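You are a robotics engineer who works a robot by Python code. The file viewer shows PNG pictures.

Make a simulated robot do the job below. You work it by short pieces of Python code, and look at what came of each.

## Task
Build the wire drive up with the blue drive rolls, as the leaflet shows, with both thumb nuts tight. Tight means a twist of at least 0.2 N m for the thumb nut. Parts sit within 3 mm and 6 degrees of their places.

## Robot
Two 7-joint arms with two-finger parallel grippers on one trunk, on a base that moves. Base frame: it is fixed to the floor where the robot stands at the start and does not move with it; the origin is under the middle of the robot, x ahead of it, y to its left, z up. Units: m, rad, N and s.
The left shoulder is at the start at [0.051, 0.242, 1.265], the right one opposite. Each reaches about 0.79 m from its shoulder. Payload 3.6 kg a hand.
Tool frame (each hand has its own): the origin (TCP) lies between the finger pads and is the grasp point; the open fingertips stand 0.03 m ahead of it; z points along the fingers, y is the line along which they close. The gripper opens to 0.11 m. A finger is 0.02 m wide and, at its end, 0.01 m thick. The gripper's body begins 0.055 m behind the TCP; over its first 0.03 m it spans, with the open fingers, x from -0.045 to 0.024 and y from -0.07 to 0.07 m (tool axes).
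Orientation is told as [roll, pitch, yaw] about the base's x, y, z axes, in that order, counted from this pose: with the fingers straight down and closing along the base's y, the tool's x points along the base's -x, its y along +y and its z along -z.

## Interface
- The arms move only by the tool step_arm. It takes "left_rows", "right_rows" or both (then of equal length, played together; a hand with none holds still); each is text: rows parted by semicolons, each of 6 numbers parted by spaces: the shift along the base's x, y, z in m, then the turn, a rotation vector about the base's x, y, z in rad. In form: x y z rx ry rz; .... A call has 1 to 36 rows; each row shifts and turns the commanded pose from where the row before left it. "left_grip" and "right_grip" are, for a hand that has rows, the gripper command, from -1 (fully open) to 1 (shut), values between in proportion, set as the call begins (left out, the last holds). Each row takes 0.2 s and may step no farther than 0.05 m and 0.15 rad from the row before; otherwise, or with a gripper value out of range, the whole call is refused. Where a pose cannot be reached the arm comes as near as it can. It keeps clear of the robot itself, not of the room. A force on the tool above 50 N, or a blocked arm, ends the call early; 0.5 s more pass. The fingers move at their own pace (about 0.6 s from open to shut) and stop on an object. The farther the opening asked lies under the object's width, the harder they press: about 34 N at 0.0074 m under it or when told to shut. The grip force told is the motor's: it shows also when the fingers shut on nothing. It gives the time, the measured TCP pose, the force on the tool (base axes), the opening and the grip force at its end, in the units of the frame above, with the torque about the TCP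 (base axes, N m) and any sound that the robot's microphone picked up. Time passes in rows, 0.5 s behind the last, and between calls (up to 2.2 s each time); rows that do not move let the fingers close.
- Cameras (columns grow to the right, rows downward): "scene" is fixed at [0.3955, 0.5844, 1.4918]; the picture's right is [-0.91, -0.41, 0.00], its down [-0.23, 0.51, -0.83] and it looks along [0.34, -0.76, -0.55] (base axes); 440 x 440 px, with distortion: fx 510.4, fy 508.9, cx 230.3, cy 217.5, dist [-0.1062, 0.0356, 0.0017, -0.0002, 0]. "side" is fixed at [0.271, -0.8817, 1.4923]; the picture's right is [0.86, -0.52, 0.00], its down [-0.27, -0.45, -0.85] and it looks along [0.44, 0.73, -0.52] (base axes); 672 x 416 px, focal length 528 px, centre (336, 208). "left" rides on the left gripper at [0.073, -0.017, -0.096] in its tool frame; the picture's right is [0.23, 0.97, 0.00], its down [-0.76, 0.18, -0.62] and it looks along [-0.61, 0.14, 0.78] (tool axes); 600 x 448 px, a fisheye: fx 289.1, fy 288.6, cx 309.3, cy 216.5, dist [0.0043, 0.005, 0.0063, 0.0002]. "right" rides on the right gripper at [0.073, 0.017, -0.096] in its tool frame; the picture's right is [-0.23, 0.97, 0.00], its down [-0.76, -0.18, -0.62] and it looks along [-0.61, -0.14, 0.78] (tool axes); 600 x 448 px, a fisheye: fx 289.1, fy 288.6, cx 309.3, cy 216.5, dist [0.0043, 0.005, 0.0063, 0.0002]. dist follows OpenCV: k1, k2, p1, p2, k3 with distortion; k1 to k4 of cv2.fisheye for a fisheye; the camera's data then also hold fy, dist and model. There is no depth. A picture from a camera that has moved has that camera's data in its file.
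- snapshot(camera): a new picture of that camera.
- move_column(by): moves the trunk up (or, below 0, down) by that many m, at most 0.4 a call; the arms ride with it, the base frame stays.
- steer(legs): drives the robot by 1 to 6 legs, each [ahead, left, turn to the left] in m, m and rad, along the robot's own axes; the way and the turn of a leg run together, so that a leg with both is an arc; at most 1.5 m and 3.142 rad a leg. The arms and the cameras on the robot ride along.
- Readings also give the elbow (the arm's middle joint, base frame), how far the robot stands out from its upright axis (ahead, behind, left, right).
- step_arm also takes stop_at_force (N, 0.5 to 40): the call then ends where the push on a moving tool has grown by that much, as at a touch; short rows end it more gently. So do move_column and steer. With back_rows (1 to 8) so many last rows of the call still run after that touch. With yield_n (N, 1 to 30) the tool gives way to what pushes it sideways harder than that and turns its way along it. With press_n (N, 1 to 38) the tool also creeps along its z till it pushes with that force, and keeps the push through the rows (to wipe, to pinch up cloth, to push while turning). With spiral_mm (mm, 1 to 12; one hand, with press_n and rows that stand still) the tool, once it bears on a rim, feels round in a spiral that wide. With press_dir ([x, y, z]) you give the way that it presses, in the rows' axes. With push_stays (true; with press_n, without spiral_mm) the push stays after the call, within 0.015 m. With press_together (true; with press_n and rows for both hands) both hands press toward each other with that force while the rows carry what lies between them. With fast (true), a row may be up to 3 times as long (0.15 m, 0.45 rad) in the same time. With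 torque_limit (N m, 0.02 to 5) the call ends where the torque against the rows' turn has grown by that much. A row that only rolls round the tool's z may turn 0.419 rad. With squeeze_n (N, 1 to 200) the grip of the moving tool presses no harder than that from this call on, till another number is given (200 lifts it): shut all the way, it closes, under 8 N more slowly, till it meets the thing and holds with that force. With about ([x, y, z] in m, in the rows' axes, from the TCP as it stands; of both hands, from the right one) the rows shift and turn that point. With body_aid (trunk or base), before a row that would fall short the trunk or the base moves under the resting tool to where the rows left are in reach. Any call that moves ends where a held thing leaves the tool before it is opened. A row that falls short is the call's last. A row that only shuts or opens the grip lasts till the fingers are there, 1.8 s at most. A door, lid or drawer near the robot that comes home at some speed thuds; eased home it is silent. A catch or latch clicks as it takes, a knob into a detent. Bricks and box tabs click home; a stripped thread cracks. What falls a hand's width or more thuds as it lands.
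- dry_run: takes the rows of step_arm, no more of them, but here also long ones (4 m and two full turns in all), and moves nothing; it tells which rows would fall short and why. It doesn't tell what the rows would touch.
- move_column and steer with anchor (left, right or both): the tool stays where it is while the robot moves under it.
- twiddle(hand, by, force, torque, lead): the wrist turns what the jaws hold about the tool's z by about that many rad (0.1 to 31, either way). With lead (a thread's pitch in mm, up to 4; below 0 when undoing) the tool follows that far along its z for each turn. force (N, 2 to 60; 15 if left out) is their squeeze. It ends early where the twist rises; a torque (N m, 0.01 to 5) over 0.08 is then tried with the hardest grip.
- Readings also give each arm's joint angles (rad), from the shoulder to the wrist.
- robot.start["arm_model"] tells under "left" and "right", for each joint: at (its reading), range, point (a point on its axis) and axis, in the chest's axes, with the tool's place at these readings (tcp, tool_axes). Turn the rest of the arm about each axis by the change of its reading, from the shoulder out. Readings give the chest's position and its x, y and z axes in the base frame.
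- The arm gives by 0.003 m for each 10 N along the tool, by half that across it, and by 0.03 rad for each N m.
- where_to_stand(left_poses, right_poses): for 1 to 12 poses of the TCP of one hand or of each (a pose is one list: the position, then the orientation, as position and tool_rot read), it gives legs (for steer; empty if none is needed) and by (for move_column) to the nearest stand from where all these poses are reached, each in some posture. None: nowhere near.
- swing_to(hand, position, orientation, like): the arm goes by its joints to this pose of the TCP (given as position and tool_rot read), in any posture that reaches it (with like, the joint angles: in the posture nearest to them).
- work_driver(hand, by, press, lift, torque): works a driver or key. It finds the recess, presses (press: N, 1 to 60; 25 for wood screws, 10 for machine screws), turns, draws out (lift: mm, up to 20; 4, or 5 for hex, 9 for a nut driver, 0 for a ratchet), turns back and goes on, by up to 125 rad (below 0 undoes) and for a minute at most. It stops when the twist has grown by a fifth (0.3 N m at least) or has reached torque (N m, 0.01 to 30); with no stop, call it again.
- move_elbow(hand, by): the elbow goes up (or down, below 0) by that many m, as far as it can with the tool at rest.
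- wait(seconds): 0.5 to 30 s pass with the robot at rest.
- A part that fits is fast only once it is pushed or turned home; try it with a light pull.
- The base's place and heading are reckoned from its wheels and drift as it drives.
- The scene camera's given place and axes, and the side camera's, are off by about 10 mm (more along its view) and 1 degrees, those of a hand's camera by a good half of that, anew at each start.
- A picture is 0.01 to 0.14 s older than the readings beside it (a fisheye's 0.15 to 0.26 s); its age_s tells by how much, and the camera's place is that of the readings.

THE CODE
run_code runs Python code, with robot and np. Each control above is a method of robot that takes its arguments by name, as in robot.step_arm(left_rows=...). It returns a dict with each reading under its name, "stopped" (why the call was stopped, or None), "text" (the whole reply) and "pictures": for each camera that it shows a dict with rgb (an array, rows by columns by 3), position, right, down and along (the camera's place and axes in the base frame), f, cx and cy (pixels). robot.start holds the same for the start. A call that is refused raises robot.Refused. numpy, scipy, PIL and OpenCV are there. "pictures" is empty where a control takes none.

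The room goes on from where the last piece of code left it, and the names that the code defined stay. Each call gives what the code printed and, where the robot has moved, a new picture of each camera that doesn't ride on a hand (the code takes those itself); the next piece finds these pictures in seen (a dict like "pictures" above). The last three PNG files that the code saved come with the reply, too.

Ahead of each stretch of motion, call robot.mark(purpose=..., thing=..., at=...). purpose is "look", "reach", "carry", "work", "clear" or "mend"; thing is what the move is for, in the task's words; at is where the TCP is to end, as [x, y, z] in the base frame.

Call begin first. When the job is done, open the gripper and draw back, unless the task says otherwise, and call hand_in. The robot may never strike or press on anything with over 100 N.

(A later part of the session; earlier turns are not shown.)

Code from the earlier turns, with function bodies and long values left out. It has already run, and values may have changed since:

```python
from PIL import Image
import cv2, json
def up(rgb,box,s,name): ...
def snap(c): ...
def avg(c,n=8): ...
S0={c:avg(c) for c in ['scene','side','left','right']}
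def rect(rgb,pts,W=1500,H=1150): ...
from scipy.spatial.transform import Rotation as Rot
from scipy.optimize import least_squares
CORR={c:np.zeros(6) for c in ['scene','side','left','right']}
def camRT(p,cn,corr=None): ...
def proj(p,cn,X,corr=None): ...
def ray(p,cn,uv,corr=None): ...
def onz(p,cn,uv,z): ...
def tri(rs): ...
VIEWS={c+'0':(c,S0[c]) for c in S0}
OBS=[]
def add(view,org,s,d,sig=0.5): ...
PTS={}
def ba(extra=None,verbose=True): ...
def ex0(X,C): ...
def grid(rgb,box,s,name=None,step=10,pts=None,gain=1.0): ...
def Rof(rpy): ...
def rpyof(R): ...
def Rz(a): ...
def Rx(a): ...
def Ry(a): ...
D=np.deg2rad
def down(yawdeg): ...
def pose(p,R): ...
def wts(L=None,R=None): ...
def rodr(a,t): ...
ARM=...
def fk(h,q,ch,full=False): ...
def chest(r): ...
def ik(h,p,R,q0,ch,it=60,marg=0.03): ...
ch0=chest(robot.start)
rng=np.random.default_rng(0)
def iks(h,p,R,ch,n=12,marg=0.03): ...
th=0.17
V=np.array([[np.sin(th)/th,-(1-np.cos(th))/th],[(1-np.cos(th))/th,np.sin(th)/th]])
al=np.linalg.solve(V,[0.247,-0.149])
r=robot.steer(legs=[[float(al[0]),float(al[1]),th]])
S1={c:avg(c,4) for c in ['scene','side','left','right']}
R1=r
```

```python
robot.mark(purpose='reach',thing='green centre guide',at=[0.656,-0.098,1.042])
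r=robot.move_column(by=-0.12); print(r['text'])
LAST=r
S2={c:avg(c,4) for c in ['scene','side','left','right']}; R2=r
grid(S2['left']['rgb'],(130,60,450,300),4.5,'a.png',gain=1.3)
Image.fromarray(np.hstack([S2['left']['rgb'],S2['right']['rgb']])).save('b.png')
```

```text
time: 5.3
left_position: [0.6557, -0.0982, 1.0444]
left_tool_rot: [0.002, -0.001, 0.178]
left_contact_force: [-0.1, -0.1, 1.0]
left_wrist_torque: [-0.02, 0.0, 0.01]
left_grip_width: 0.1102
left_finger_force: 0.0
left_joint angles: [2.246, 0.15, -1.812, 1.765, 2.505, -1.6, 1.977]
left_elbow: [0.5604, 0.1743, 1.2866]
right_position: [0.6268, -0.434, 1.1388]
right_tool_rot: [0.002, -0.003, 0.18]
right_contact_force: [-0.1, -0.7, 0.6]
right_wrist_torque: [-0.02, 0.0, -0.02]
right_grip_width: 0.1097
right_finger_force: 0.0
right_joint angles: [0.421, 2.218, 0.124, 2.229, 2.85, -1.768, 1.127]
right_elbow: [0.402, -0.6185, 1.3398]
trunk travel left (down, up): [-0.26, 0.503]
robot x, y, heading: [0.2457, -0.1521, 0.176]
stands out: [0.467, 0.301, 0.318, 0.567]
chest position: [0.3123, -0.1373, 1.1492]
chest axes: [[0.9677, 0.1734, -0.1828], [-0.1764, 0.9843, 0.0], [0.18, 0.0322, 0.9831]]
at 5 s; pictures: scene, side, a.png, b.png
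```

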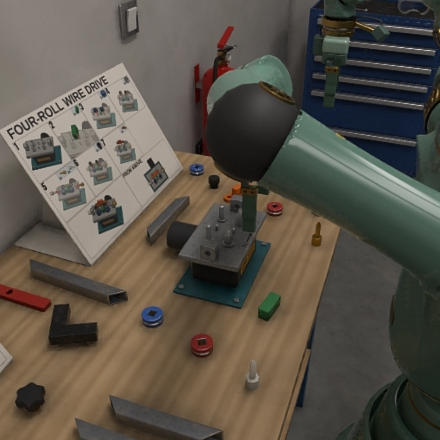

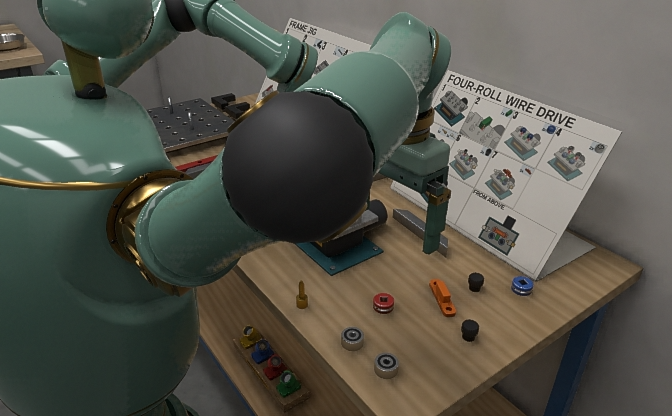

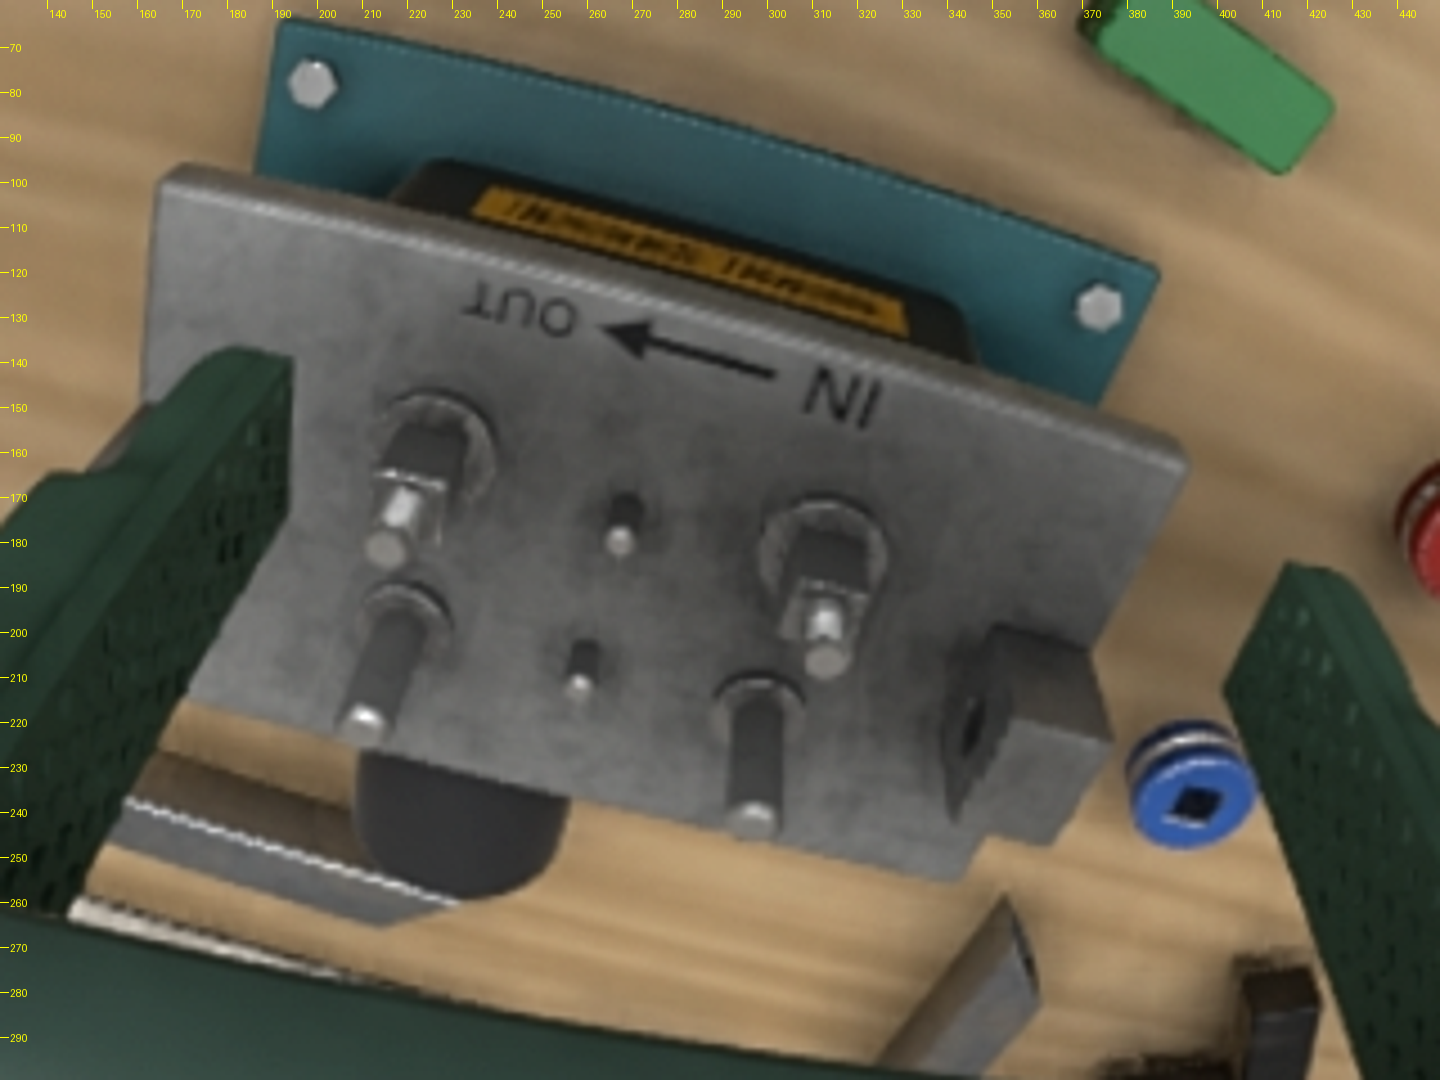

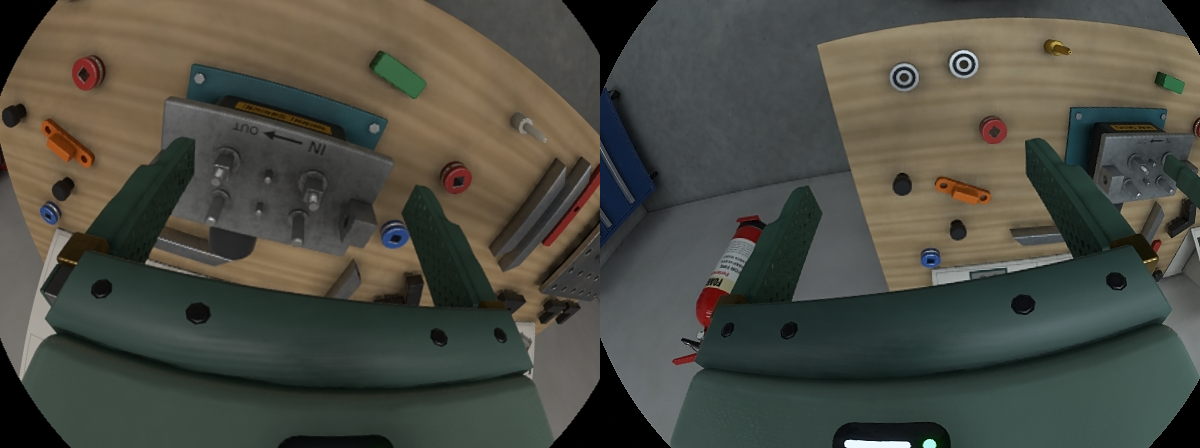

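```python
grid(S2['right']['rgb'],(280,30,600,280),4.5,'a.png',gain=1.3)
grid(S2['left']['rgb'],(0,30,560,260),2.7,'b.png',gain=1.3,step=20)
def toolview(p,r,h):
    # camera dict expressed in the tool frame
    Rt=Rof(r[h+'_tool_rot']); t=np.array(r[h+'_position']); q=dict(p)
    q['position']=Rt.T@(p['position']-t)
    for k in ['right','down','along']: q[k]=Rt.T@p[k]
    return q
for h in ['left','right']:
    for S,r in [(S0,robot.start),(S1,R1),(S2,R2)]:
        q=toolview(S[h],r,h); print(h,[q[k].round(4) for k in ['position','right','down','along']])
ims=[]
for h in ['left','right']:
    q=toolview(S0[h],robot.start,h)
    for sgn in (-1,1):
        L=proj(q,h,[[0.01,sgn*0.055,0.0],[0.01,sgn*0.055,0.03],[-0.01,sgn*0.055,0.03],[-0.01,sgn*0.055,0.0]])
        L2=proj(q,h,[[0.01,sgn*0.055,0.03],[0.01,sgn*0.065,0.03]])
        c=L[1:3].mean(0).astype(int); box=(c[0]-35,c[1]-35,c[0]+35,c[1]+35); print(h,sgn,box,L.round(1).tolist())
        ims.append(np.array(grid(S1[h]['rgb'] if h=='left' else S0[h]['rgb'],box,9,pts=[L,L2],gain=2)))
Image.fromarray(np.vstack([np.hstack(ims[:2]),np.hstack(ims[2:])])).save('c.png')
```

```text
left [array([ 0.0726, -0.0174, -0.0959]), array([0.2265, 0.974 , 0.0018]), array([-0.7613,  0.1782, -0.6234]), array([-0.6076,  0.1399,  0.7819])]
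left [array([ 0.0721, -0.0156, -0.0972]), array([ 0.227 ,  0.9739, -0.0014]), array([-0.7638,  0.1772, -0.6207]), array([-0.6043,  0.1419,  0.7841])]
left [array([ 0.0733, -0.0155, -0.0955]), array([0.2273, 0.9738, 0.    ]), array([-0.7613,  0.1777, -0.6236]), array([-0.6072,  0.1418,  0.7818])]
right [array([ 0.0717,  0.0182, -0.0951]), array([-0.2259,  0.9741,  0.0019]), array([-0.7633, -0.1759, -0.6216]), array([-0.6051, -0.142 ,  0.7834])]
right [array([ 0.0733,  0.0146, -0.0943]), array([-0.2274,  0.9738,  0.0014]), array([-0.7614, -0.177 , -0.6238]), array([-0.6073, -0.1429,  0.7816])]
right [array([ 0.0724,  0.0164, -0.0956]), array([-0.2284,  0.9735, -0.0008]), array([-0.7618, -0.1791, -0.6227]), array([-0.6063, -0.1416,  0.7825])]
left -1 (np.int64(162), np.int64(121), np.int64(232), np.int64(191)) [[175.7, 169.9], [198.2, 140.0], [197.3, 173.8], [177.6, 207.7]]
left 1 (np.int64(364), np.int64(161), np.int64(434), np.int64(231)) [[423.5, 216.9], [406.3, 182.0], [392.3, 210.6], [405.4, 247.5]]
right -1 (np.int64(180), np.int64(159), np.int64(250), np.int64(229)) [[188.8, 215.1], [207.8, 179.8], [222.2, 209.5], [207.8, 247.0]]
right 1 (np.int64(387), np.int64(119), np.int64(457), np.int64(189)) [[445.5, 166.3], [421.9, 136.4], [423.0, 171.6], [443.5, 206.1]]
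at 5 s; pictures: a.png, b.png, c.png
```

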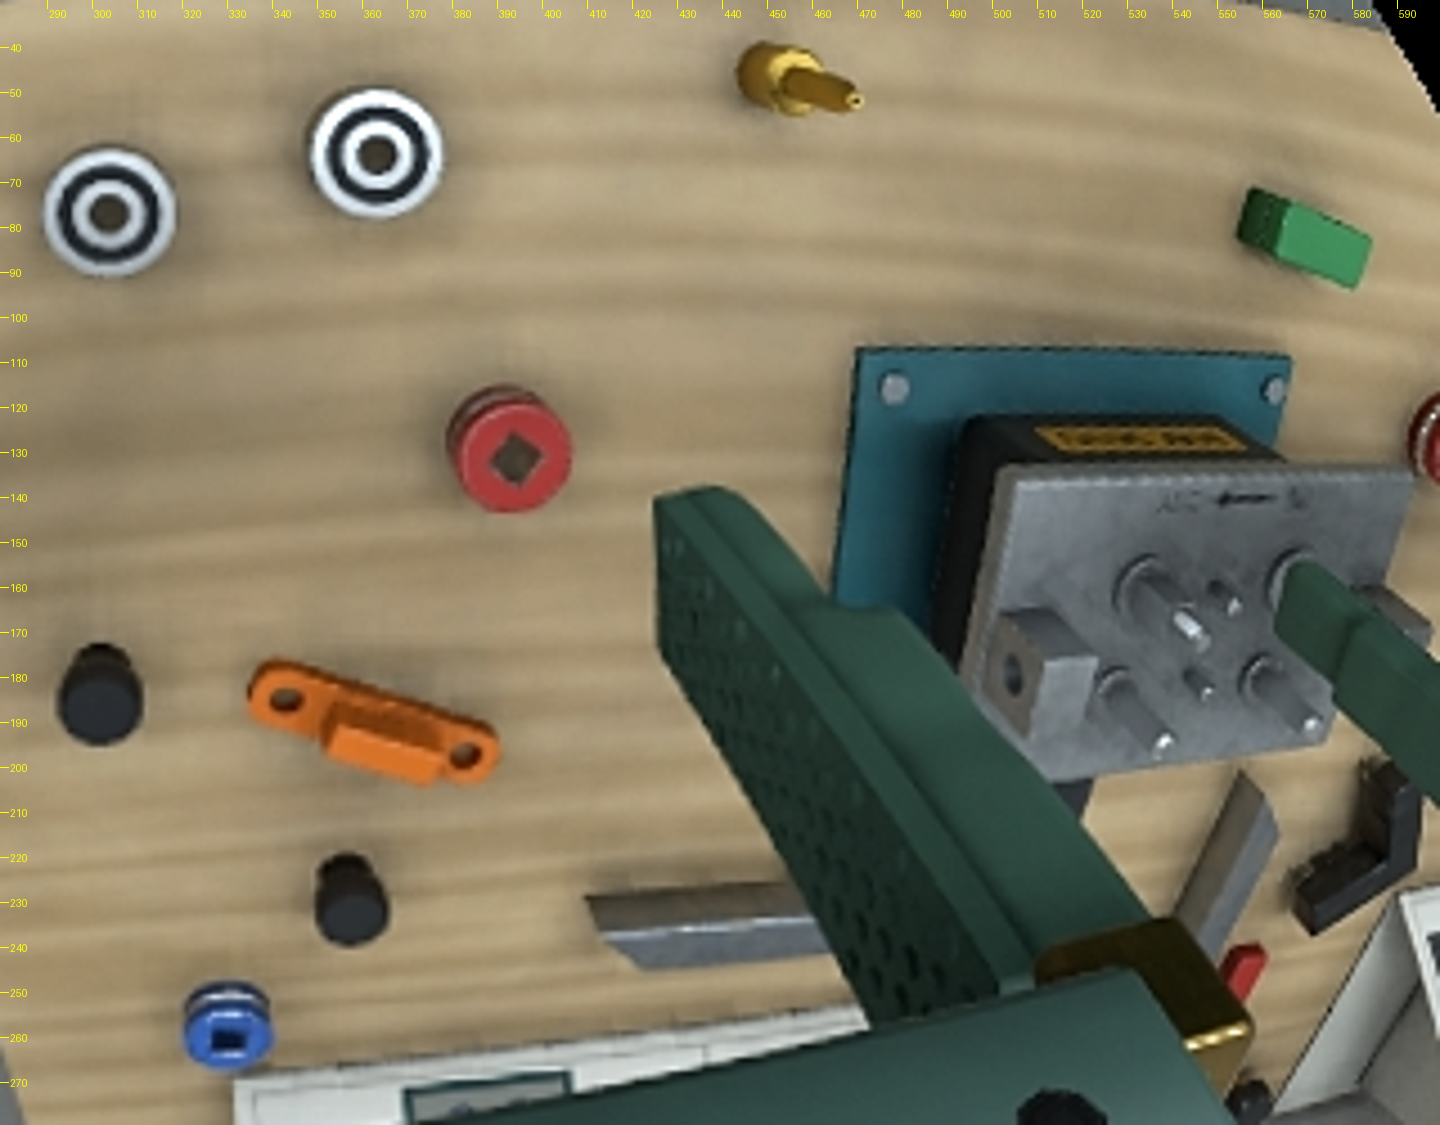

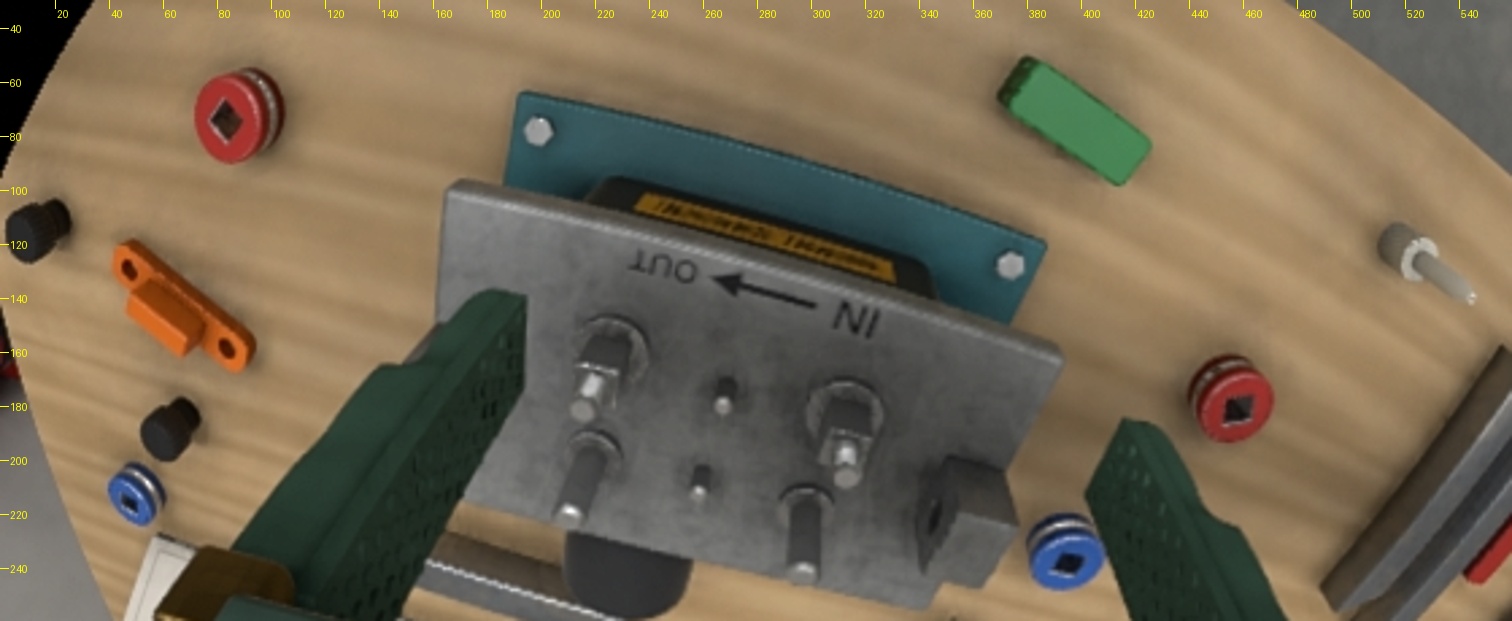

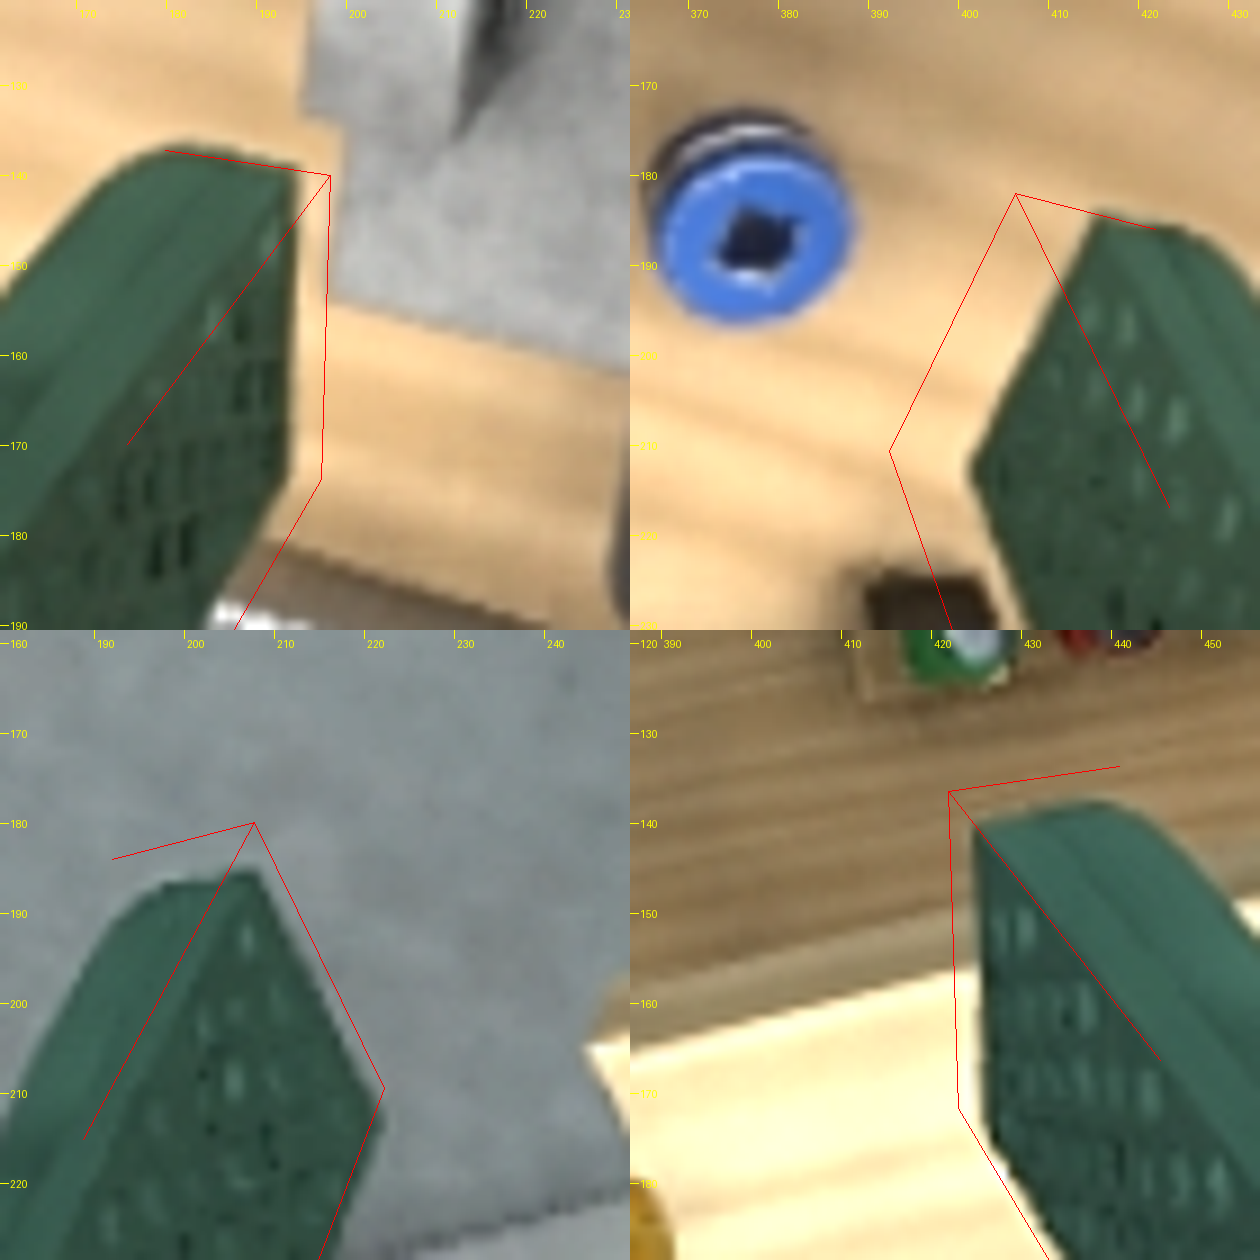

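```python
NOM={}
for h,sg in [('left',1),('right',-1)]:
    al=np.array([-0.6065,0.1415*sg,0.7824]); al/=np.linalg.norm(al)
    ri=np.array([0.2272*sg,0.9738,0]); ri-=al*(ri@al); ri/=np.linalg.norm(ri); dn=np.cross(al,ri)
    NOM[h]=(np.array([ri,dn,al]).T,np.array([0.0728,-0.0168*sg,-0.0958]))
def fuse(p,r,h):
    # tool pose from the TCP reading and from the camera's reading
    R1_=Rof(r[h+'_tool_rot']); t1=np.array(r[h+'_position'])
    Rc,tc=camRT(p,h,np.zeros(6)); R2_=Rc@NOM[h][0].T
    R=Rot.from_matrix([R1_,R2_]).mean().as_matrix(); t2=tc-R@NOM[h][1]
    return R,(t1+t2)/2
def mkcam(p,h,R,t):
    q={k:v for k,v in p.items()}; Rc=R@NOM[h][0]
    q['right'],q['down'],q['along']=Rc.T; q['position']=t+R@NOM[h][1]; q['toolR']=R; q['toolt']=t; return q
def hv(p,r,h): return mkcam(p,h,*fuse(p,r,h))
for i,(S,r) in enumerate([(S0,robot.start),(S1,R1),(S2,R2)]):
    for h in ['left','right']: VIEWS[h+str(i)]=(h,hv(S[h],r,h))
OBS=[(v,k,uv,(1.0 if k in('dL','dR','bL','bR','gN','gF','wtip','btip','pNR','pNL','pFR','pFL') else .6)) for v,k,uv,s in OBS]
add('left1',(185,30),6,dict(tNR=(235,120),tNL=(1088,368),sNR=(266,185),sNL=(1027,405),pNR=(166,243),pNL=(1090,507),pFR=(80,742),pFL=(893,953),dR=(372,546),dL=(756,650),bR=(329,729),bL=(693,826),gN=(571,562),gF=(527,712),blueL=(1157,945),g1=(1057,70),g2=(1247,200),g3=(1198,270),g4=(1008,145),kR1=(85,492),kR2=(181,513),kR3=(165,640),kR4=(63,622),kL2=(923,718),kL1=(1023,748),kL4=(975,862)))
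add('left1',(40,20),3,dict(redR=(293,104),nutB=(73,207),h2=(173,238),h1=(264,309),nutA=(188,396),blueR=(137,468),redL=(1155,358),wtip=(1348,247)))
add('right1',(280,20),4.5,dict(be2=(119,205),be1=(322,160),btip=(686,105),wtip=(1430,229),redR=(437,396),tNR=(718,310),tNL=(1113,315),sNR=(751,343),sNL=(1097,344),nutB=(110,599),h2=(260,598),h1=(408,648),nutA=(318,786),blueR=(216,905),redL=(1283,398),blueL=(1195,592),pNR=(830,395),pNL=(1203,398),pFL=(1155,635),bR=(980,613),bL=(1117,603),gN=(1037,498),gF=(1025,576),dL=(1139,516),dR=(997,519),hoR=(843,553),kR1=(863,531),kR2=(908,530),kR4=(856,597)))
add('left2',(130,60),4.5,dict(tNR=(280,17),tNL=(1162,268),sNR=(312,84),sNL=(1099,307),pNR=(160,185),pNL=(1190,465),pFL=(958,882),dR=(386,548),dL=(826,660),bR=(366,722),bL=(755,820),gN=(620,541),gF=(580,686),blueL=(1196,803),kL2=(1015,712),kL1=(1113,740),kL4=(1052,845),kL3=(958,822)))
add('left2',(0,30),2.7,dict(redR=(226,121),nutB=(25,236),h2=(128,269),h1=(228,348),nutA=(162,437),blueR=(130,502),redL=(1239,409),wtip=(1472,297),g1=(1038,58),g2=(1155,144),g3=(1119,188),g4=(1005,103)))
add('right2',(280,30),4.5,dict(be2=(109,213),be1=(377,154),btip=(856,100),redR=(516,459),tNR=(856,347),tNL=(1293,356),sNR=(894,388),sNL=(1275,390),nutB=(100,710),h2=(286,699),h1=(465,755),nutA=(352,918),blueR=(228,1040),pNR=(1015,480),pNL=(1413,478),pFL=(1327,740),bR=(1165,744),bL=(1313,726),gN=(1235,605),gF=(1208,691),dR=(1198,637),hoR=(1013,676),kR1=(1045,656),kR2=(1098,655),kR4=(1032,738),g1=(1292,200),g2=(1373,238),g3=(1356,290),g4=(1274,252)))
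add('side0',(280,165),14,dict(hoR=(1061,749),kR1=(987,698),kR2=(897,630),kR4=(1148,635),kL1=(256,185),kL2=(333,225),kL3=(474,172),kL4=(398,135)),.7)
add('scene0',(130,150),5,dict(hoL=(388,516),kL4=(351,480),kL1=(428,490),kL2=(445,460),g1=(754,727),g2=(690,812),g3=(641,794),g4=(707,711)),.7)
FING={'left':[((1,-1),0.1102,(194.6,138.8)),((-1,-1),0.1102,(193.8,172.7)),((1,1),0.1102,(415.5,184.1)),((-1,1),0.1102,(401.1,212.7))],
'right':[((1,-1),0.1097,(208.1,185.2)),((-1,-1),0.1097,(222.3,213.5)),((1,1),0.1097,(424.5,139.8)),((-1,1),0.1097,(425.7,174.6))]}
TC={h:mkcam(S0[h],h,np.eye(3),np.zeros(3)) for h in ['left','right']}
VC={}
GROUPS=[['tNR','tNL','tFR','tFL'],['pNR','pNL','pFR','pFL'],['redL','redR','blueL','blueR'],['be1','be2'],['nutA','nutB'],['dL','dR'],['bL','bR'],['h1','h2'],['gN','gF'],['g1','g2','g3','g4'],['kL1','kL2','kL3','kL4','kR1','kR2','kR3','kR4'],['sNL','sNR']]
def vcam(v,d=None,odo=None):
    cn,p=VIEWS[v]
    if cn in('scene','side'): return p
    d=VC.get(v,np.zeros(6)) if d is None else d
    R=Rot.from_rotvec(d[3:]).as_matrix()@p['toolR']; t=p['toolt']+d[:3]
    if v in('left0','right0'):
        o=VC.get('odo',np.zeros(3)) if odo is None else odo
        R=Rz(o[2])@R; t=Rz(o[2])@t+[o[0],o[1],0]
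    return mkcam(p,cn,R,t)
def ba(verbose=True,show=None):
    names=sorted({o[1] for o in OBS}); names=[n for n in names if sum(o[1]==n for o in OBS)>=2]
    X0=np.array([PTS[n] if n in PTS else tri([ray(vcam(o[0]),VIEWS[o[0]][0],o[2]) for o in OBS if o[1]==n]) for n in names])
    cs=list(CORR); sg={'scene':[.007]*2+[.012]+[.012]*3,'side':[.007]*2+[.012]+[.012]*3,'left':[.004,.004,.007]+[.007]*3,'right':[.004,.004,.007]+[.007]*3}
    byv={}
    for o in OBS:
        if o[1] in names: byv.setdefault(o[0],[]).append(o)
    hvs=[v for v in byv if VIEWS[v][0] in('left','right')]
    pre={v:([names.index(o[1]) for o in os_],np.array([o[2] for o in os_]),np.array([o[3] for o in os_])[:,None]) for v,os_ in byv.items()}
    n0=30+6*len(hvs)
    def f(x,det=False):
        C={c:x[6*i:6*i+6] for i,c in enumerate(cs)}; odo=x[24:27]; fp=x[27:30]; dv={v:x[30+6*i:36+6*i] for i,v in enumerate(hvs)}; X=x[n0:].reshape(-1,3); r=[]
        for v,os_ in byv.items():
            cn=VIEWS[v][0]; p=vcam(v,dv.get(v),odo); idx,uv,s=pre[v]
            e=proj(p,cn,X[idx],C[cn])-uv
            if det: print(v,'rms',np.sqrt((e**2).mean()).round(2),(dv[v]*1000).round(1) if v in dv else '',[(o[1],ee.round(1).tolist()) for o,ee in zip(os_,e) if np.hypot(*ee)>1.3])
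            r.append((e/s).ravel())
        for h in FING:
            Xf=np.array([[sx*(0.01+fp[0]),sy*(w/2+fp[1]),0.03+fp[2]] for (sx,sy),w,uv in FING[h]])
            e=proj(TC[h],h,Xf,C[h])-np.array([a[2] for a in FING[h]]); r.append(e.ravel()/0.5)
            if det: print('fing',h,e.round(1).tolist())
        for c in cs: r.append(C[c]/sg[c])
        r.append(odo/[.005,.005,.01]); r.append(fp/[.0004,.0008,.0006])
        for v in hvs: r.append(dv[v]/([.0005]*3+[.0015]*3))
        for g in GROUPS:
            g=[names.index(n) for n in g if n in names]
            if len(g)>1: z=X[g,2]; r.append((z-z.mean())/0.0002)
        return np.concatenate(r)
    x0=np.concatenate([CORR[c] for c in cs]+[VC.get('odo',np.zeros(3)),VC.get('fp',np.zeros(3))]+[VC.get(v,np.zeros(6)) for v in hvs]+[X0.ravel()])
    s=least_squares(f,x0,x_scale=1e-3,loss='soft_l1',f_scale=2,max_nfev=25)
    for i,c in enumerate(cs): CORR[c]=s.x[6*i:6*i+6]
    VC['odo']=s.x[24:27]; VC['fp']=s.x[27:30]
    for i,v in enumerate(hvs): VC[v]=s.x[30+6*i:36+6*i]
    PTS.update(dict(zip(names,s.x[n0:].reshape(-1,3))))
    if verbose:
        f(s.x,True); print('odo',VC['odo'].round(4),'fp',VC['fp'].round(4))
        for c in cs: print(c,CORR[c].round(4))
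        for n in (show or names): print(n,PTS[n].round(4))
ba()
```

```text
side0 rms 0.36  []
scene0 rms 0.37  []
left0 rms 0.47 [-0.1  0.1  0.   0.4  0.4  0.1] []
right0 rms 0.32 [ 0.1 -0.1  0.1 -0.6 -0.7 -0.4] []
left1 rms 0.23 [-0.7  0.  -0.   0.3  0.3 -0. ] []
right1 rms 0.22 [-0.2  0.3 -0.2  0.1  2.   0.6] []
left2 rms 0.25 [ 0.2 -0.1 -0.3 -0.  -0.8 -0.7] []
right2 rms 0.3 [ 0.7 -0.2  0.4  0.4 -0.9 -1. ] []
fing left [[-0.1, 0.0], [0.0, 0.6], [0.1, -0.2], [-0.1, -0.1]]
fing right [[-0.1, -0.0], [0.1, 0.1], [0.0, 0.1], [-0.1, -0.6]]
odo [-0.0012 -0.0011  0.0076] fp [-0.0003  0.0006 -0.0001]
scene [-0.0031  0.0029  0.0051 -0.0045  0.0017 -0.006 ]
side [-0.0015  0.0007  0.0022 -0.0055  0.002  -0.0027]
left [ 0.0015 -0.0014  0.0056 -0.006   0.0013 -0.0001]
right [-0.0011 -0.0002  0.0035  0.0043 -0.0142  0.003 ]
bL [ 0.7333 -0.0719  0.9749]
bR [ 0.7393 -0.1396  0.9749]
be1 [ 0.6076 -0.3733  0.8764]
be2 [ 0.6217 -0.4454  0.8764]
blueL [0.7692 0.072  0.8766]
blueR [ 0.9399 -0.4205  0.8766]
btip [ 0.5795 -0.2547  0.9146]
dL [ 0.6966 -0.075   0.9757]
dR [ 0.7029 -0.1432  0.9757]
g1 [ 0.5858 -0.0561  0.8801]
g2 [ 0.5916 -0.0067  0.8801]
g3 [ 0.6112 -0.0093  0.8801]
g4 [ 0.6046 -0.0584  0.8801]
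gF [ 0.7334 -0.1062  0.9547]
gN [ 0.7018 -0.1092  0.9547]
h1 [ 0.8114 -0.3353  0.8681]
h2 [ 0.786  -0.3987  0.8681]
hoR [ 0.7271 -0.1932  0.9564]
kL1 [ 0.6962 -0.0225  0.9711]
kL2 [ 0.6979 -0.0411  0.9711]
kL3 [ 0.7235 -0.0378  0.9711]
kL4 [ 0.7218 -0.0193  0.971 ]
kR1 [ 0.7124 -0.1957  0.971 ]
kR2 [ 0.7109 -0.1772  0.9711]
kR4 [ 0.7382 -0.193   0.9711]
nutA [ 0.8693 -0.3745  0.8842]
nutB [ 0.7759 -0.4588  0.8843]
pFL [ 0.7627 -0.014   0.9421]
pFR [ 0.7795 -0.1914  0.942 ]
pNL [ 0.6567 -0.0242  0.942 ]
pNR [ 0.6732 -0.2008  0.9419]
redL [0.6647 0.094  0.8766]
redR [ 0.6981 -0.3304  0.8766]
sNL [ 0.6574 -0.0253  0.8682]
sNR [ 0.6734 -0.2003  0.8681]
tFL [ 0.7727 -0.0038  0.8623]
tFR [ 0.7915 -0.2009  0.8623]
tNL [ 0.6444 -0.0148  0.8623]
tNR [ 0.6628 -0.2132  0.8622]
wtip [0.5655 0.1249 0.915 ]
at 5 s; pictures: none, as the robot has not moved
```

```python
from PIL import ImageDraw
def ortho(v,c,half,z,yaw=0,N=400,gain=1.3,tick=0.005,e1=None,e2=None,cam=None):
    # picture: up = +u (ahead), left = +v
    cn,p=(VIEWS[v][0],vcam(v)) if cam is None else cam
    g=(np.arange(N)+.5)/N*2*half-half; A,B=np.meshgrid(g,g)
    u=np.array([np.cos(yaw),np.sin(yaw),0]) if e1 is None else np.array(e1); w=np.array([-np.sin(yaw),np.cos(yaw),0]) if e2 is None else np.array(e2)
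    X=np.array([c[0],c[1],z])-B.reshape(-1,1)*u-A.reshape(-1,1)*w
    uv=proj(p,cn,X).reshape(N,N,2).astype(np.float32)
    im=cv2.remap(p['rgb'],uv[...,0],uv[...,1],cv2.INTER_CUBIC)
    im=Image.fromarray(np.clip(im*float(gain),0,255).astype(np.uint8)); d=ImageDraw.Draw(im)
    if tick:
        n=int(half/tick)
        for i in range(-n,n+1):
            for j in range(-n,n+1):
                x=N/2+i*tick/half*N/2; y=N/2+j*tick/half*N/2
                s=3 if i==j==0 else 0.6
                d.ellipse([x-s,y-s,x+s,y+s],fill='red' if (i==0 or j==0) else 'yellow')
    d.text((3,3),str(v),fill='white')
    return im
def sheet(ims,name,cols=3):
    w,h=ims[0].size; rows=(len(ims)+cols-1)//cols; o=Image.new('RGB',(w*cols,h*rows))
    for i,m in enumerate(ims): o.paste(m,(w*(i%cols),h*(i//cols)))
    o.save(name)
YD=D(5.25); U=np.array([np.cos(YD),np.sin(YD),0]); Vv=np.array([-np.sin(YD),np.cos(YD),0]); Z=np.array([0,0,1.])
C0=np.array([0.7179,-0.1075,0])
def dp(u,v,z): return C0+u*U+v*Vv+z*Z
def duv(p): return np.array([(p-C0)@U,(p-C0)@Vv,p[2]])
for n in ['dL','dR','bL','bR','gN','gF','hoR','kL1','kL2','kL3','kL4','kR1','kR2','kR4','pNL','pNR','pFL','pFR']: print(n,duv(PTS[n]).round(4))
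sheet([ortho('left2',PTS['dL'],.02,.9615,YD),ortho('left2',PTS['dR'],.02,.9615,YD),ortho('left2',PTS['dL'],.02,.946,YD),ortho('left1',PTS['dL'],.02,.9615,YD),ortho('left1',PTS['dR'],.02,.9615,YD),ortho('left2',C0,.025,.9547,YD)],'a.png')
sheet([ortho(v,PTS[n],.025,.8766) for v,n in [('left2','blueL'),('left1','blueL'),('scene0','blueL'),('right2','blueR'),('side0','blueR'),('right2','redR'),('right2','be1')]]+[ortho(v,(0.5983,-0.0326),.035,.880,D(-7.2)) for v in ['left1','left2']],'b.png')
```

```text
dL [-0.0182  0.0343  0.9757]
dR [-0.0182 -0.0342  0.9757]
bL [0.0186 0.034  0.9749]
bR [ 0.0184 -0.0339  0.9749]
gN [-0.0161 -0.0002  0.9547]
gF [ 0.0156 -0.0001  0.9547]
hoR [ 0.0014 -0.0862  0.9564]
kL1 [-0.0138  0.0866  0.9711]
kL2 [-0.0138  0.0679  0.9711]
kL3 [0.0119 0.0689 0.9711]
kL4 [0.012  0.0874 0.971 ]
kR1 [-0.0136 -0.0873  0.971 ]
kR2 [-0.0134 -0.0688  0.9711]
kR4 [ 0.0124 -0.087   0.9711]
pNL [-0.0534  0.0886  0.942 ]
pNR [-0.053  -0.0888  0.9419]
pFL [0.0532 0.089  0.9421]
pFR [ 0.0537 -0.0892  0.942 ]
at 5 s; pictures: a.png, b.png
```

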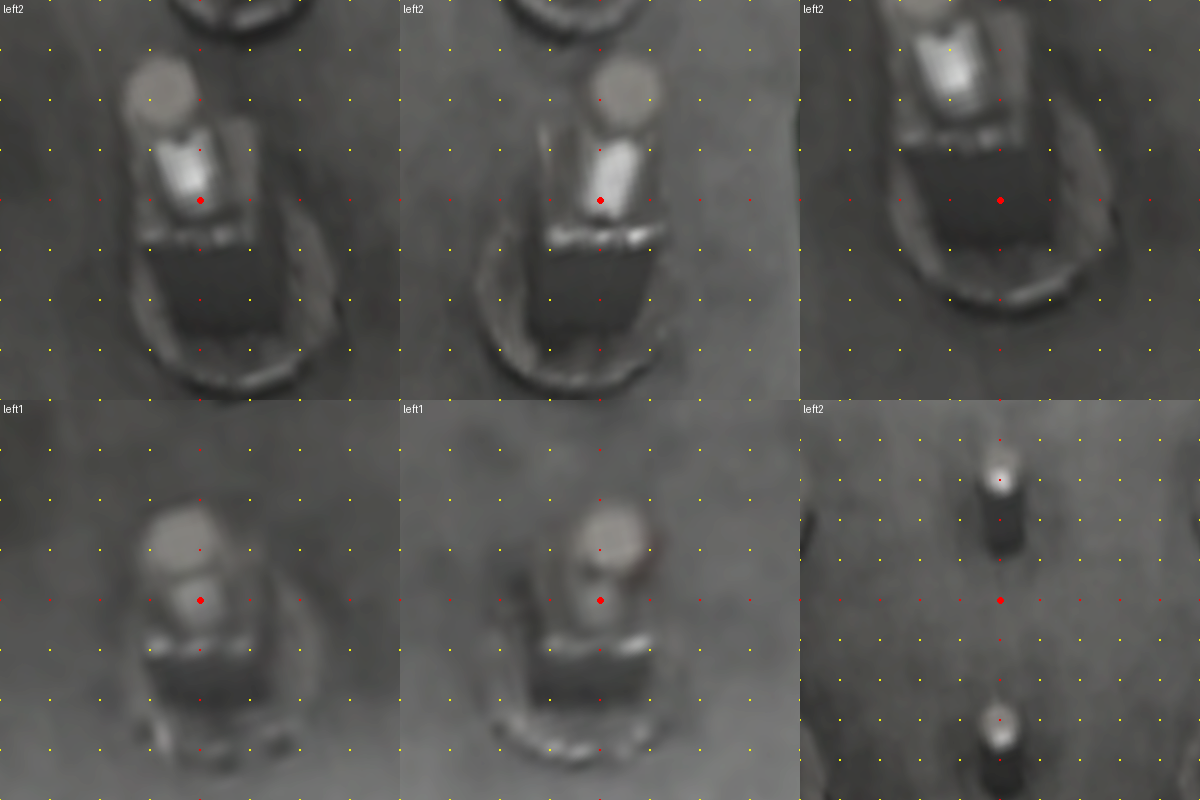

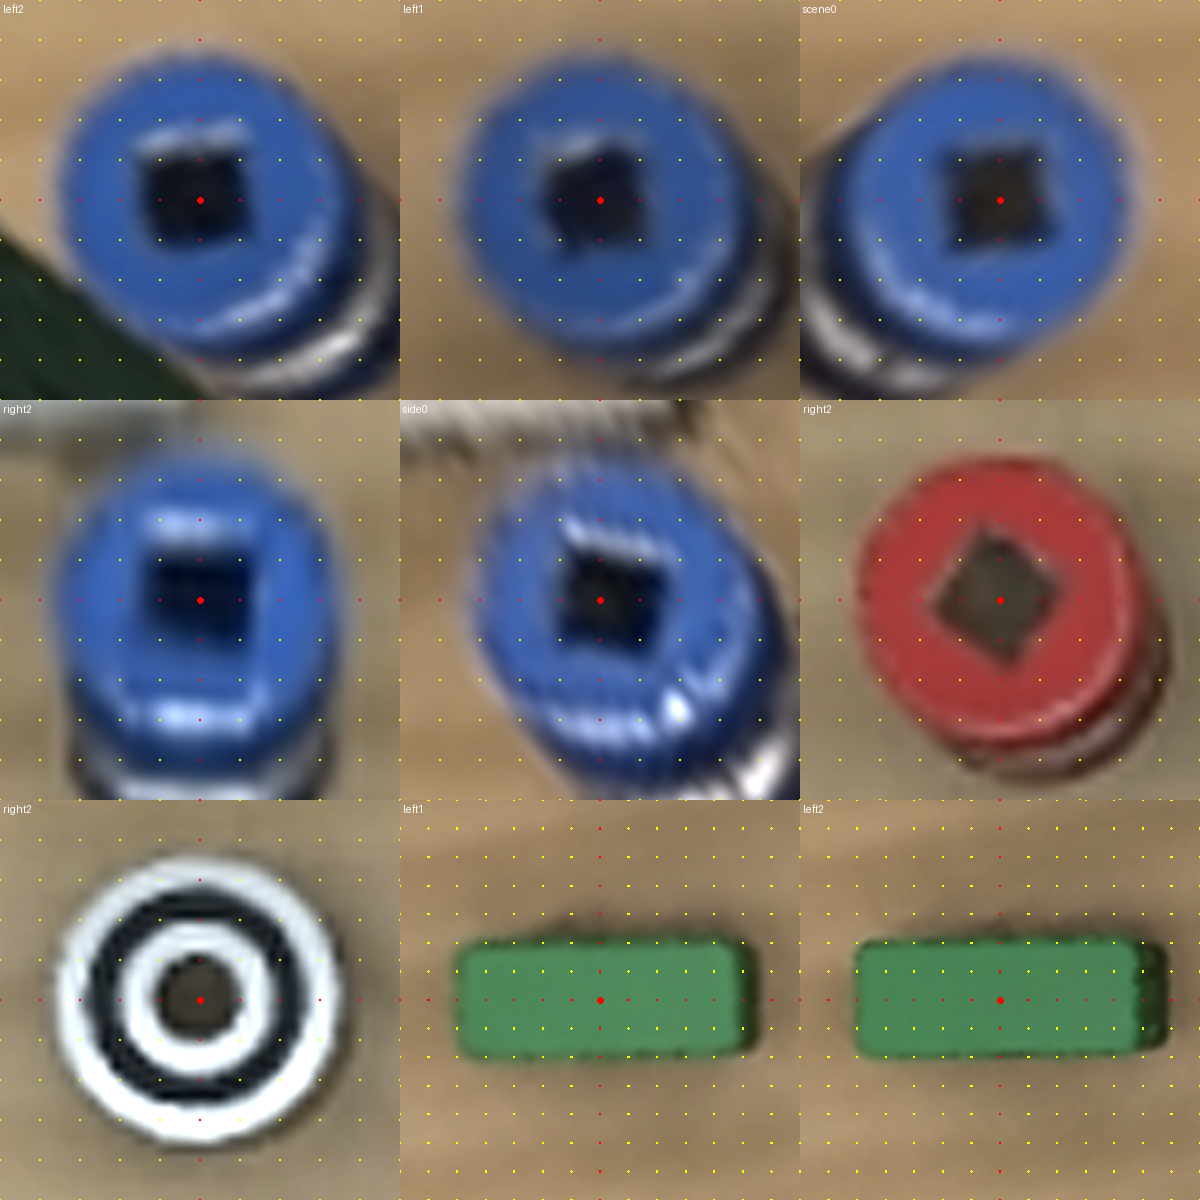

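```python
from scipy.spatial.transform import Slerp
from scipy.ndimage import gaussian_filter1d
CMD={h:(vcam(h+'2')['toolR'],vcam(h+'2')['toolt']) for h in ['left','right']}
def G(w): return float(np.clip(1-2*w/0.11,-1,1))
def path(h,wps,step=0.035,astep=0.13,n=None,smooth=0.5,start=None):
    R_,t_=start or CMD[h]; ps=[np.array(t_)]; Rs=[R_]
    for w in wps:
        ps.append(np.array(w[0],float)); Rs.append(Rs[-1] if len(w)<2 or w[1] is None else w[1])
    L=[max(np.linalg.norm(ps[i+1]-ps[i])/step,Rot.from_matrix(Rs[i+1]@Rs[i].T).magnitude()/astep,1e-3) for i in range(len(wps))]
    s=np.concatenate([[0],np.cumsum(L)]); M=400; ss=np.linspace(0,s[-1],M)
    Pp=np.stack([np.interp(ss,s,np.array(ps)[:,k]) for k in range(3)],1)
    Q=Slerp(s,Rot.from_matrix(Rs))(np.clip(ss,0,s[-1])).as_quat()
    for i in range(1,M):
        if Q[i]@Q[i-1]<0: Q[i]*=-1
    A=np.hstack([Pp,Q])
    if len(wps)>1 and smooth:
        sg=min(smooth/s[-1]*M,M/8); B=np.vstack([2*A[0]-A[:0:-1],A,2*A[-1]-A[-2::-1]])
        A=gaussian_filter1d(B,sg,axis=0)[M-1:2*M-1]
    if n is None: n=int(np.ceil(s[-1]))+(1 if s[-1]>1.5 else 0)
    w=np.ones(n)
    if n>=3: w[0]=0.6; w[-1]=0.4
    f=np.cumsum(w)/w.sum()
    out=[]
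    for x in f:
        a=np.array([np.interp(x*(M-1),np.arange(M),A[:,k]) for k in range(7)]); out.append((Rot.from_quat(a[3:]).as_matrix(),a[:3]))
    out[-1]=(Rs[-1],ps[-1]); return out
def rows(h,pp,start=None):
    R_,t_=start or CMD[h]; o=[]
    for R,t in pp:
        o.append(' '.join('%.5f'%x for x in list(t-t_)+list(Rot.from_matrix(R@R_.T).as_rotvec()))); R_,t_=R,t
    return '; '.join(o)
def brief(r,hs):
    for h in hs:
        R=Rof(r[h+'_tool_rot']); t=np.array(r[h+'_position'])
        print(h,'pos',t,'rot',np.rad2deg(r[h+'_tool_rot']).round(1),'err mm',((t-CMD[h][1])*1000).round(1),'mrad',(Rot.from_matrix(R@CMD[h][0].T).as_rotvec()*1000).round(0),'F',r[h+'_contact_force'],'T',r[h+'_wrist_torque'],'w',r[h+'_grip_width'],'ff',r[h+'_finger_force'],'\n   q',r[h+'_joint angles'],'elbow',r[h+'_elbow'])
    print('t',r['time'],'stopped',r['stopped'],{k:v for k,v in r.items() if k not in KNOWN})
KNOWN=set(robot.start.keys())
def plan(L=None,R=None,**kw):
    W={h:w for h,w in [('left',L),('right',R)] if w}
    PP={h:path(h,w,**kw) for h,w in W.items()}
    n=max(len(p) for p in PP.values()); kw=dict(kw); kw['n']=n
    return {h:path(h,w,**kw) for h,w in W.items()}
def dry(L=None,R=None,**kw):
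    PP=plan(L,R,**kw); d=robot.dry_run(**{h+'_rows':rows(h,PP[h]) for h in PP}); print(len(list(PP.values())[0]),'rows:',d['text'])
def go(L=None,R=None,lw=None,rw=None,step=0.035,astep=0.13,n=None,smooth=0.5,hold=0,**kw):
    global LAST
    PP=plan(L,R,step=step,astep=astep,n=n,smooth=smooth); a={}
    for h in PP: a[h+'_rows']=rows(h,PP[h]+[PP[h][-1]]*hold)
    if lw is not None: a['left_grip']=G(lw)
    if rw is not None: a['right_grip']=G(rw)
    r=robot.step_arm(**a,**kw); LAST=r
    for h in PP: CMD[h]=PP[h][-1]
    brief(r,list(PP))
    if r['stopped'] or 'press_n' in kw or 'yield_n' in kw:
        for h in PP: sync(h,r)
    return r
def sync(h,r):
    CMD[h]=fuse(snap(h),r,h)
def grip(h,w,nrows=1,**kw):
    global LAST
    r=robot.step_arm(**{h+'_rows':'; '.join(['0 0 0 0 0 0']*nrows),h+'_grip':G(w)},**kw); LAST=r; brief(r,[h]); return r
NV=[3]
def look(h,n=3):
    v=h+str(NV[0]); NV[0]+=1; VIEWS[v]=(h,hv(avg(h,n),LAST,h)); p=VIEWS[v][1]
    print(v,'fused',p['toolt'].round(4),'minus cmd',((p['toolt']-CMD[h][1])*1000).round(1)); return v
GC=np.mean([PTS[k] for k in ['g1','g2','g3','g4']],0); print(GC)
W=[((0.607,-0.042,1.0),down(-4)),((GC[0],GC[1],0.93),down(-6.6))]
dry(W)
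robot.mark(purpose='reach',thing='green centre guide',at=[float(GC[0]),float(GC[1]),0.894])
r=go(L=W,lw=0.072)
v=look('left')
sheet([ortho(v,GC,.04,.880,D(-6.6),N=600),Image.fromarray(VIEWS[v][1]['rgb'])],'a.png',2)
```

```text
[ 0.59828597 -0.03262404  0.88010306]
6 rows: every row is in reach
left pos [ 0.5985 -0.0317  0.9296] rot [-0.1  0.3 -6.5] err mm [ 0.2  0.9 -0.4] mrad [-0.  6.  2.] F [-0.4, -0.4, 0.0] T [0.01, 0.03, 0.02] w 0.0719 ff 0.1 
   q [2.016, 0.367, -1.915, 2.147, 2.072, -1.461, 1.854] elbow [0.5621, 0.2401, 1.2148]
t 7.0 stopped None {"left joints allow a turn about the tool's z of": [5.585, -2.094]}
left3 fused [ 0.5982 -0.0317  0.9295] minus cmd [-0.1  0.9 -0.5]
at 7 s; pictures: scene, side, a.png
```

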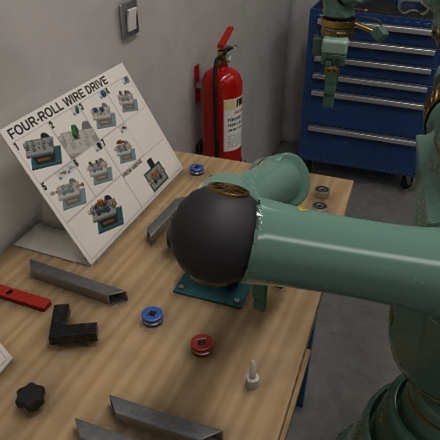

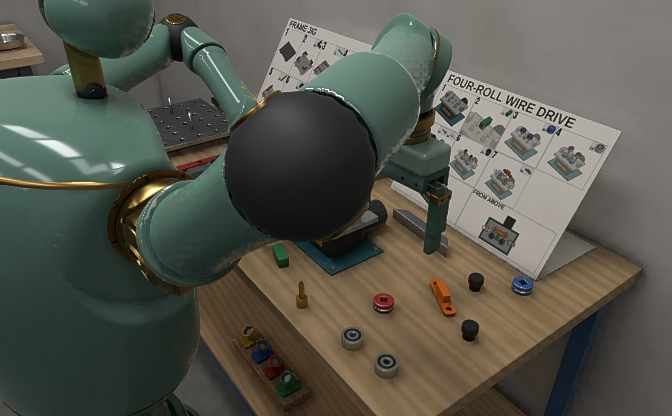

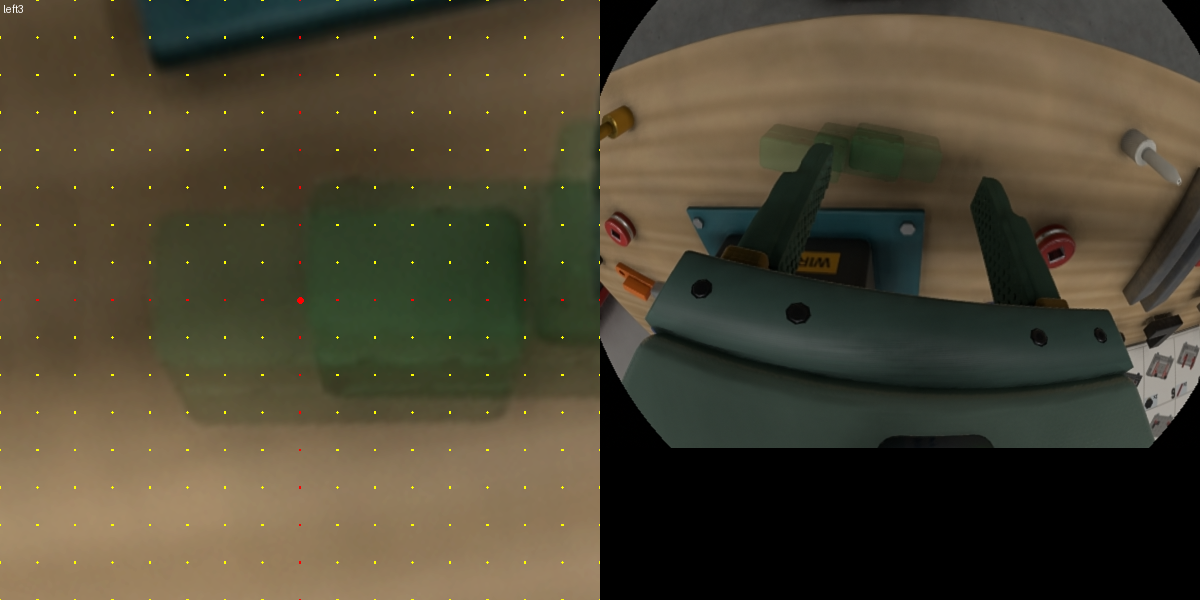

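```python
a=snap('left'); b=snap('left'); c=snap('left')
print(np.abs(a['rgb'].astype(int)-c['rgb']).max())
v=look('left')
s=avg('side',3); sc=avg('scene',3)
VIEWS['side3']=('side',s); VIEWS['scene3']=('scene',sc)
sheet([ortho(v,(0.6,-0.09),.1,.880,0,N=600,tick=0.01),ortho('side3',(0.6,-0.09),.1,.880,0,N=600,tick=0.01)],'a.png',2)
grid(VIEWS[v][1]['rgb'],(0,60,600,320),2.5,'b.png',step=20,gain=1.4)
```

```text
25
left4 fused [ 0.5983 -0.0316  0.9296] minus cmd [ 0.   1.  -0.4]
at 7 s; pictures: a.png, b.png
```

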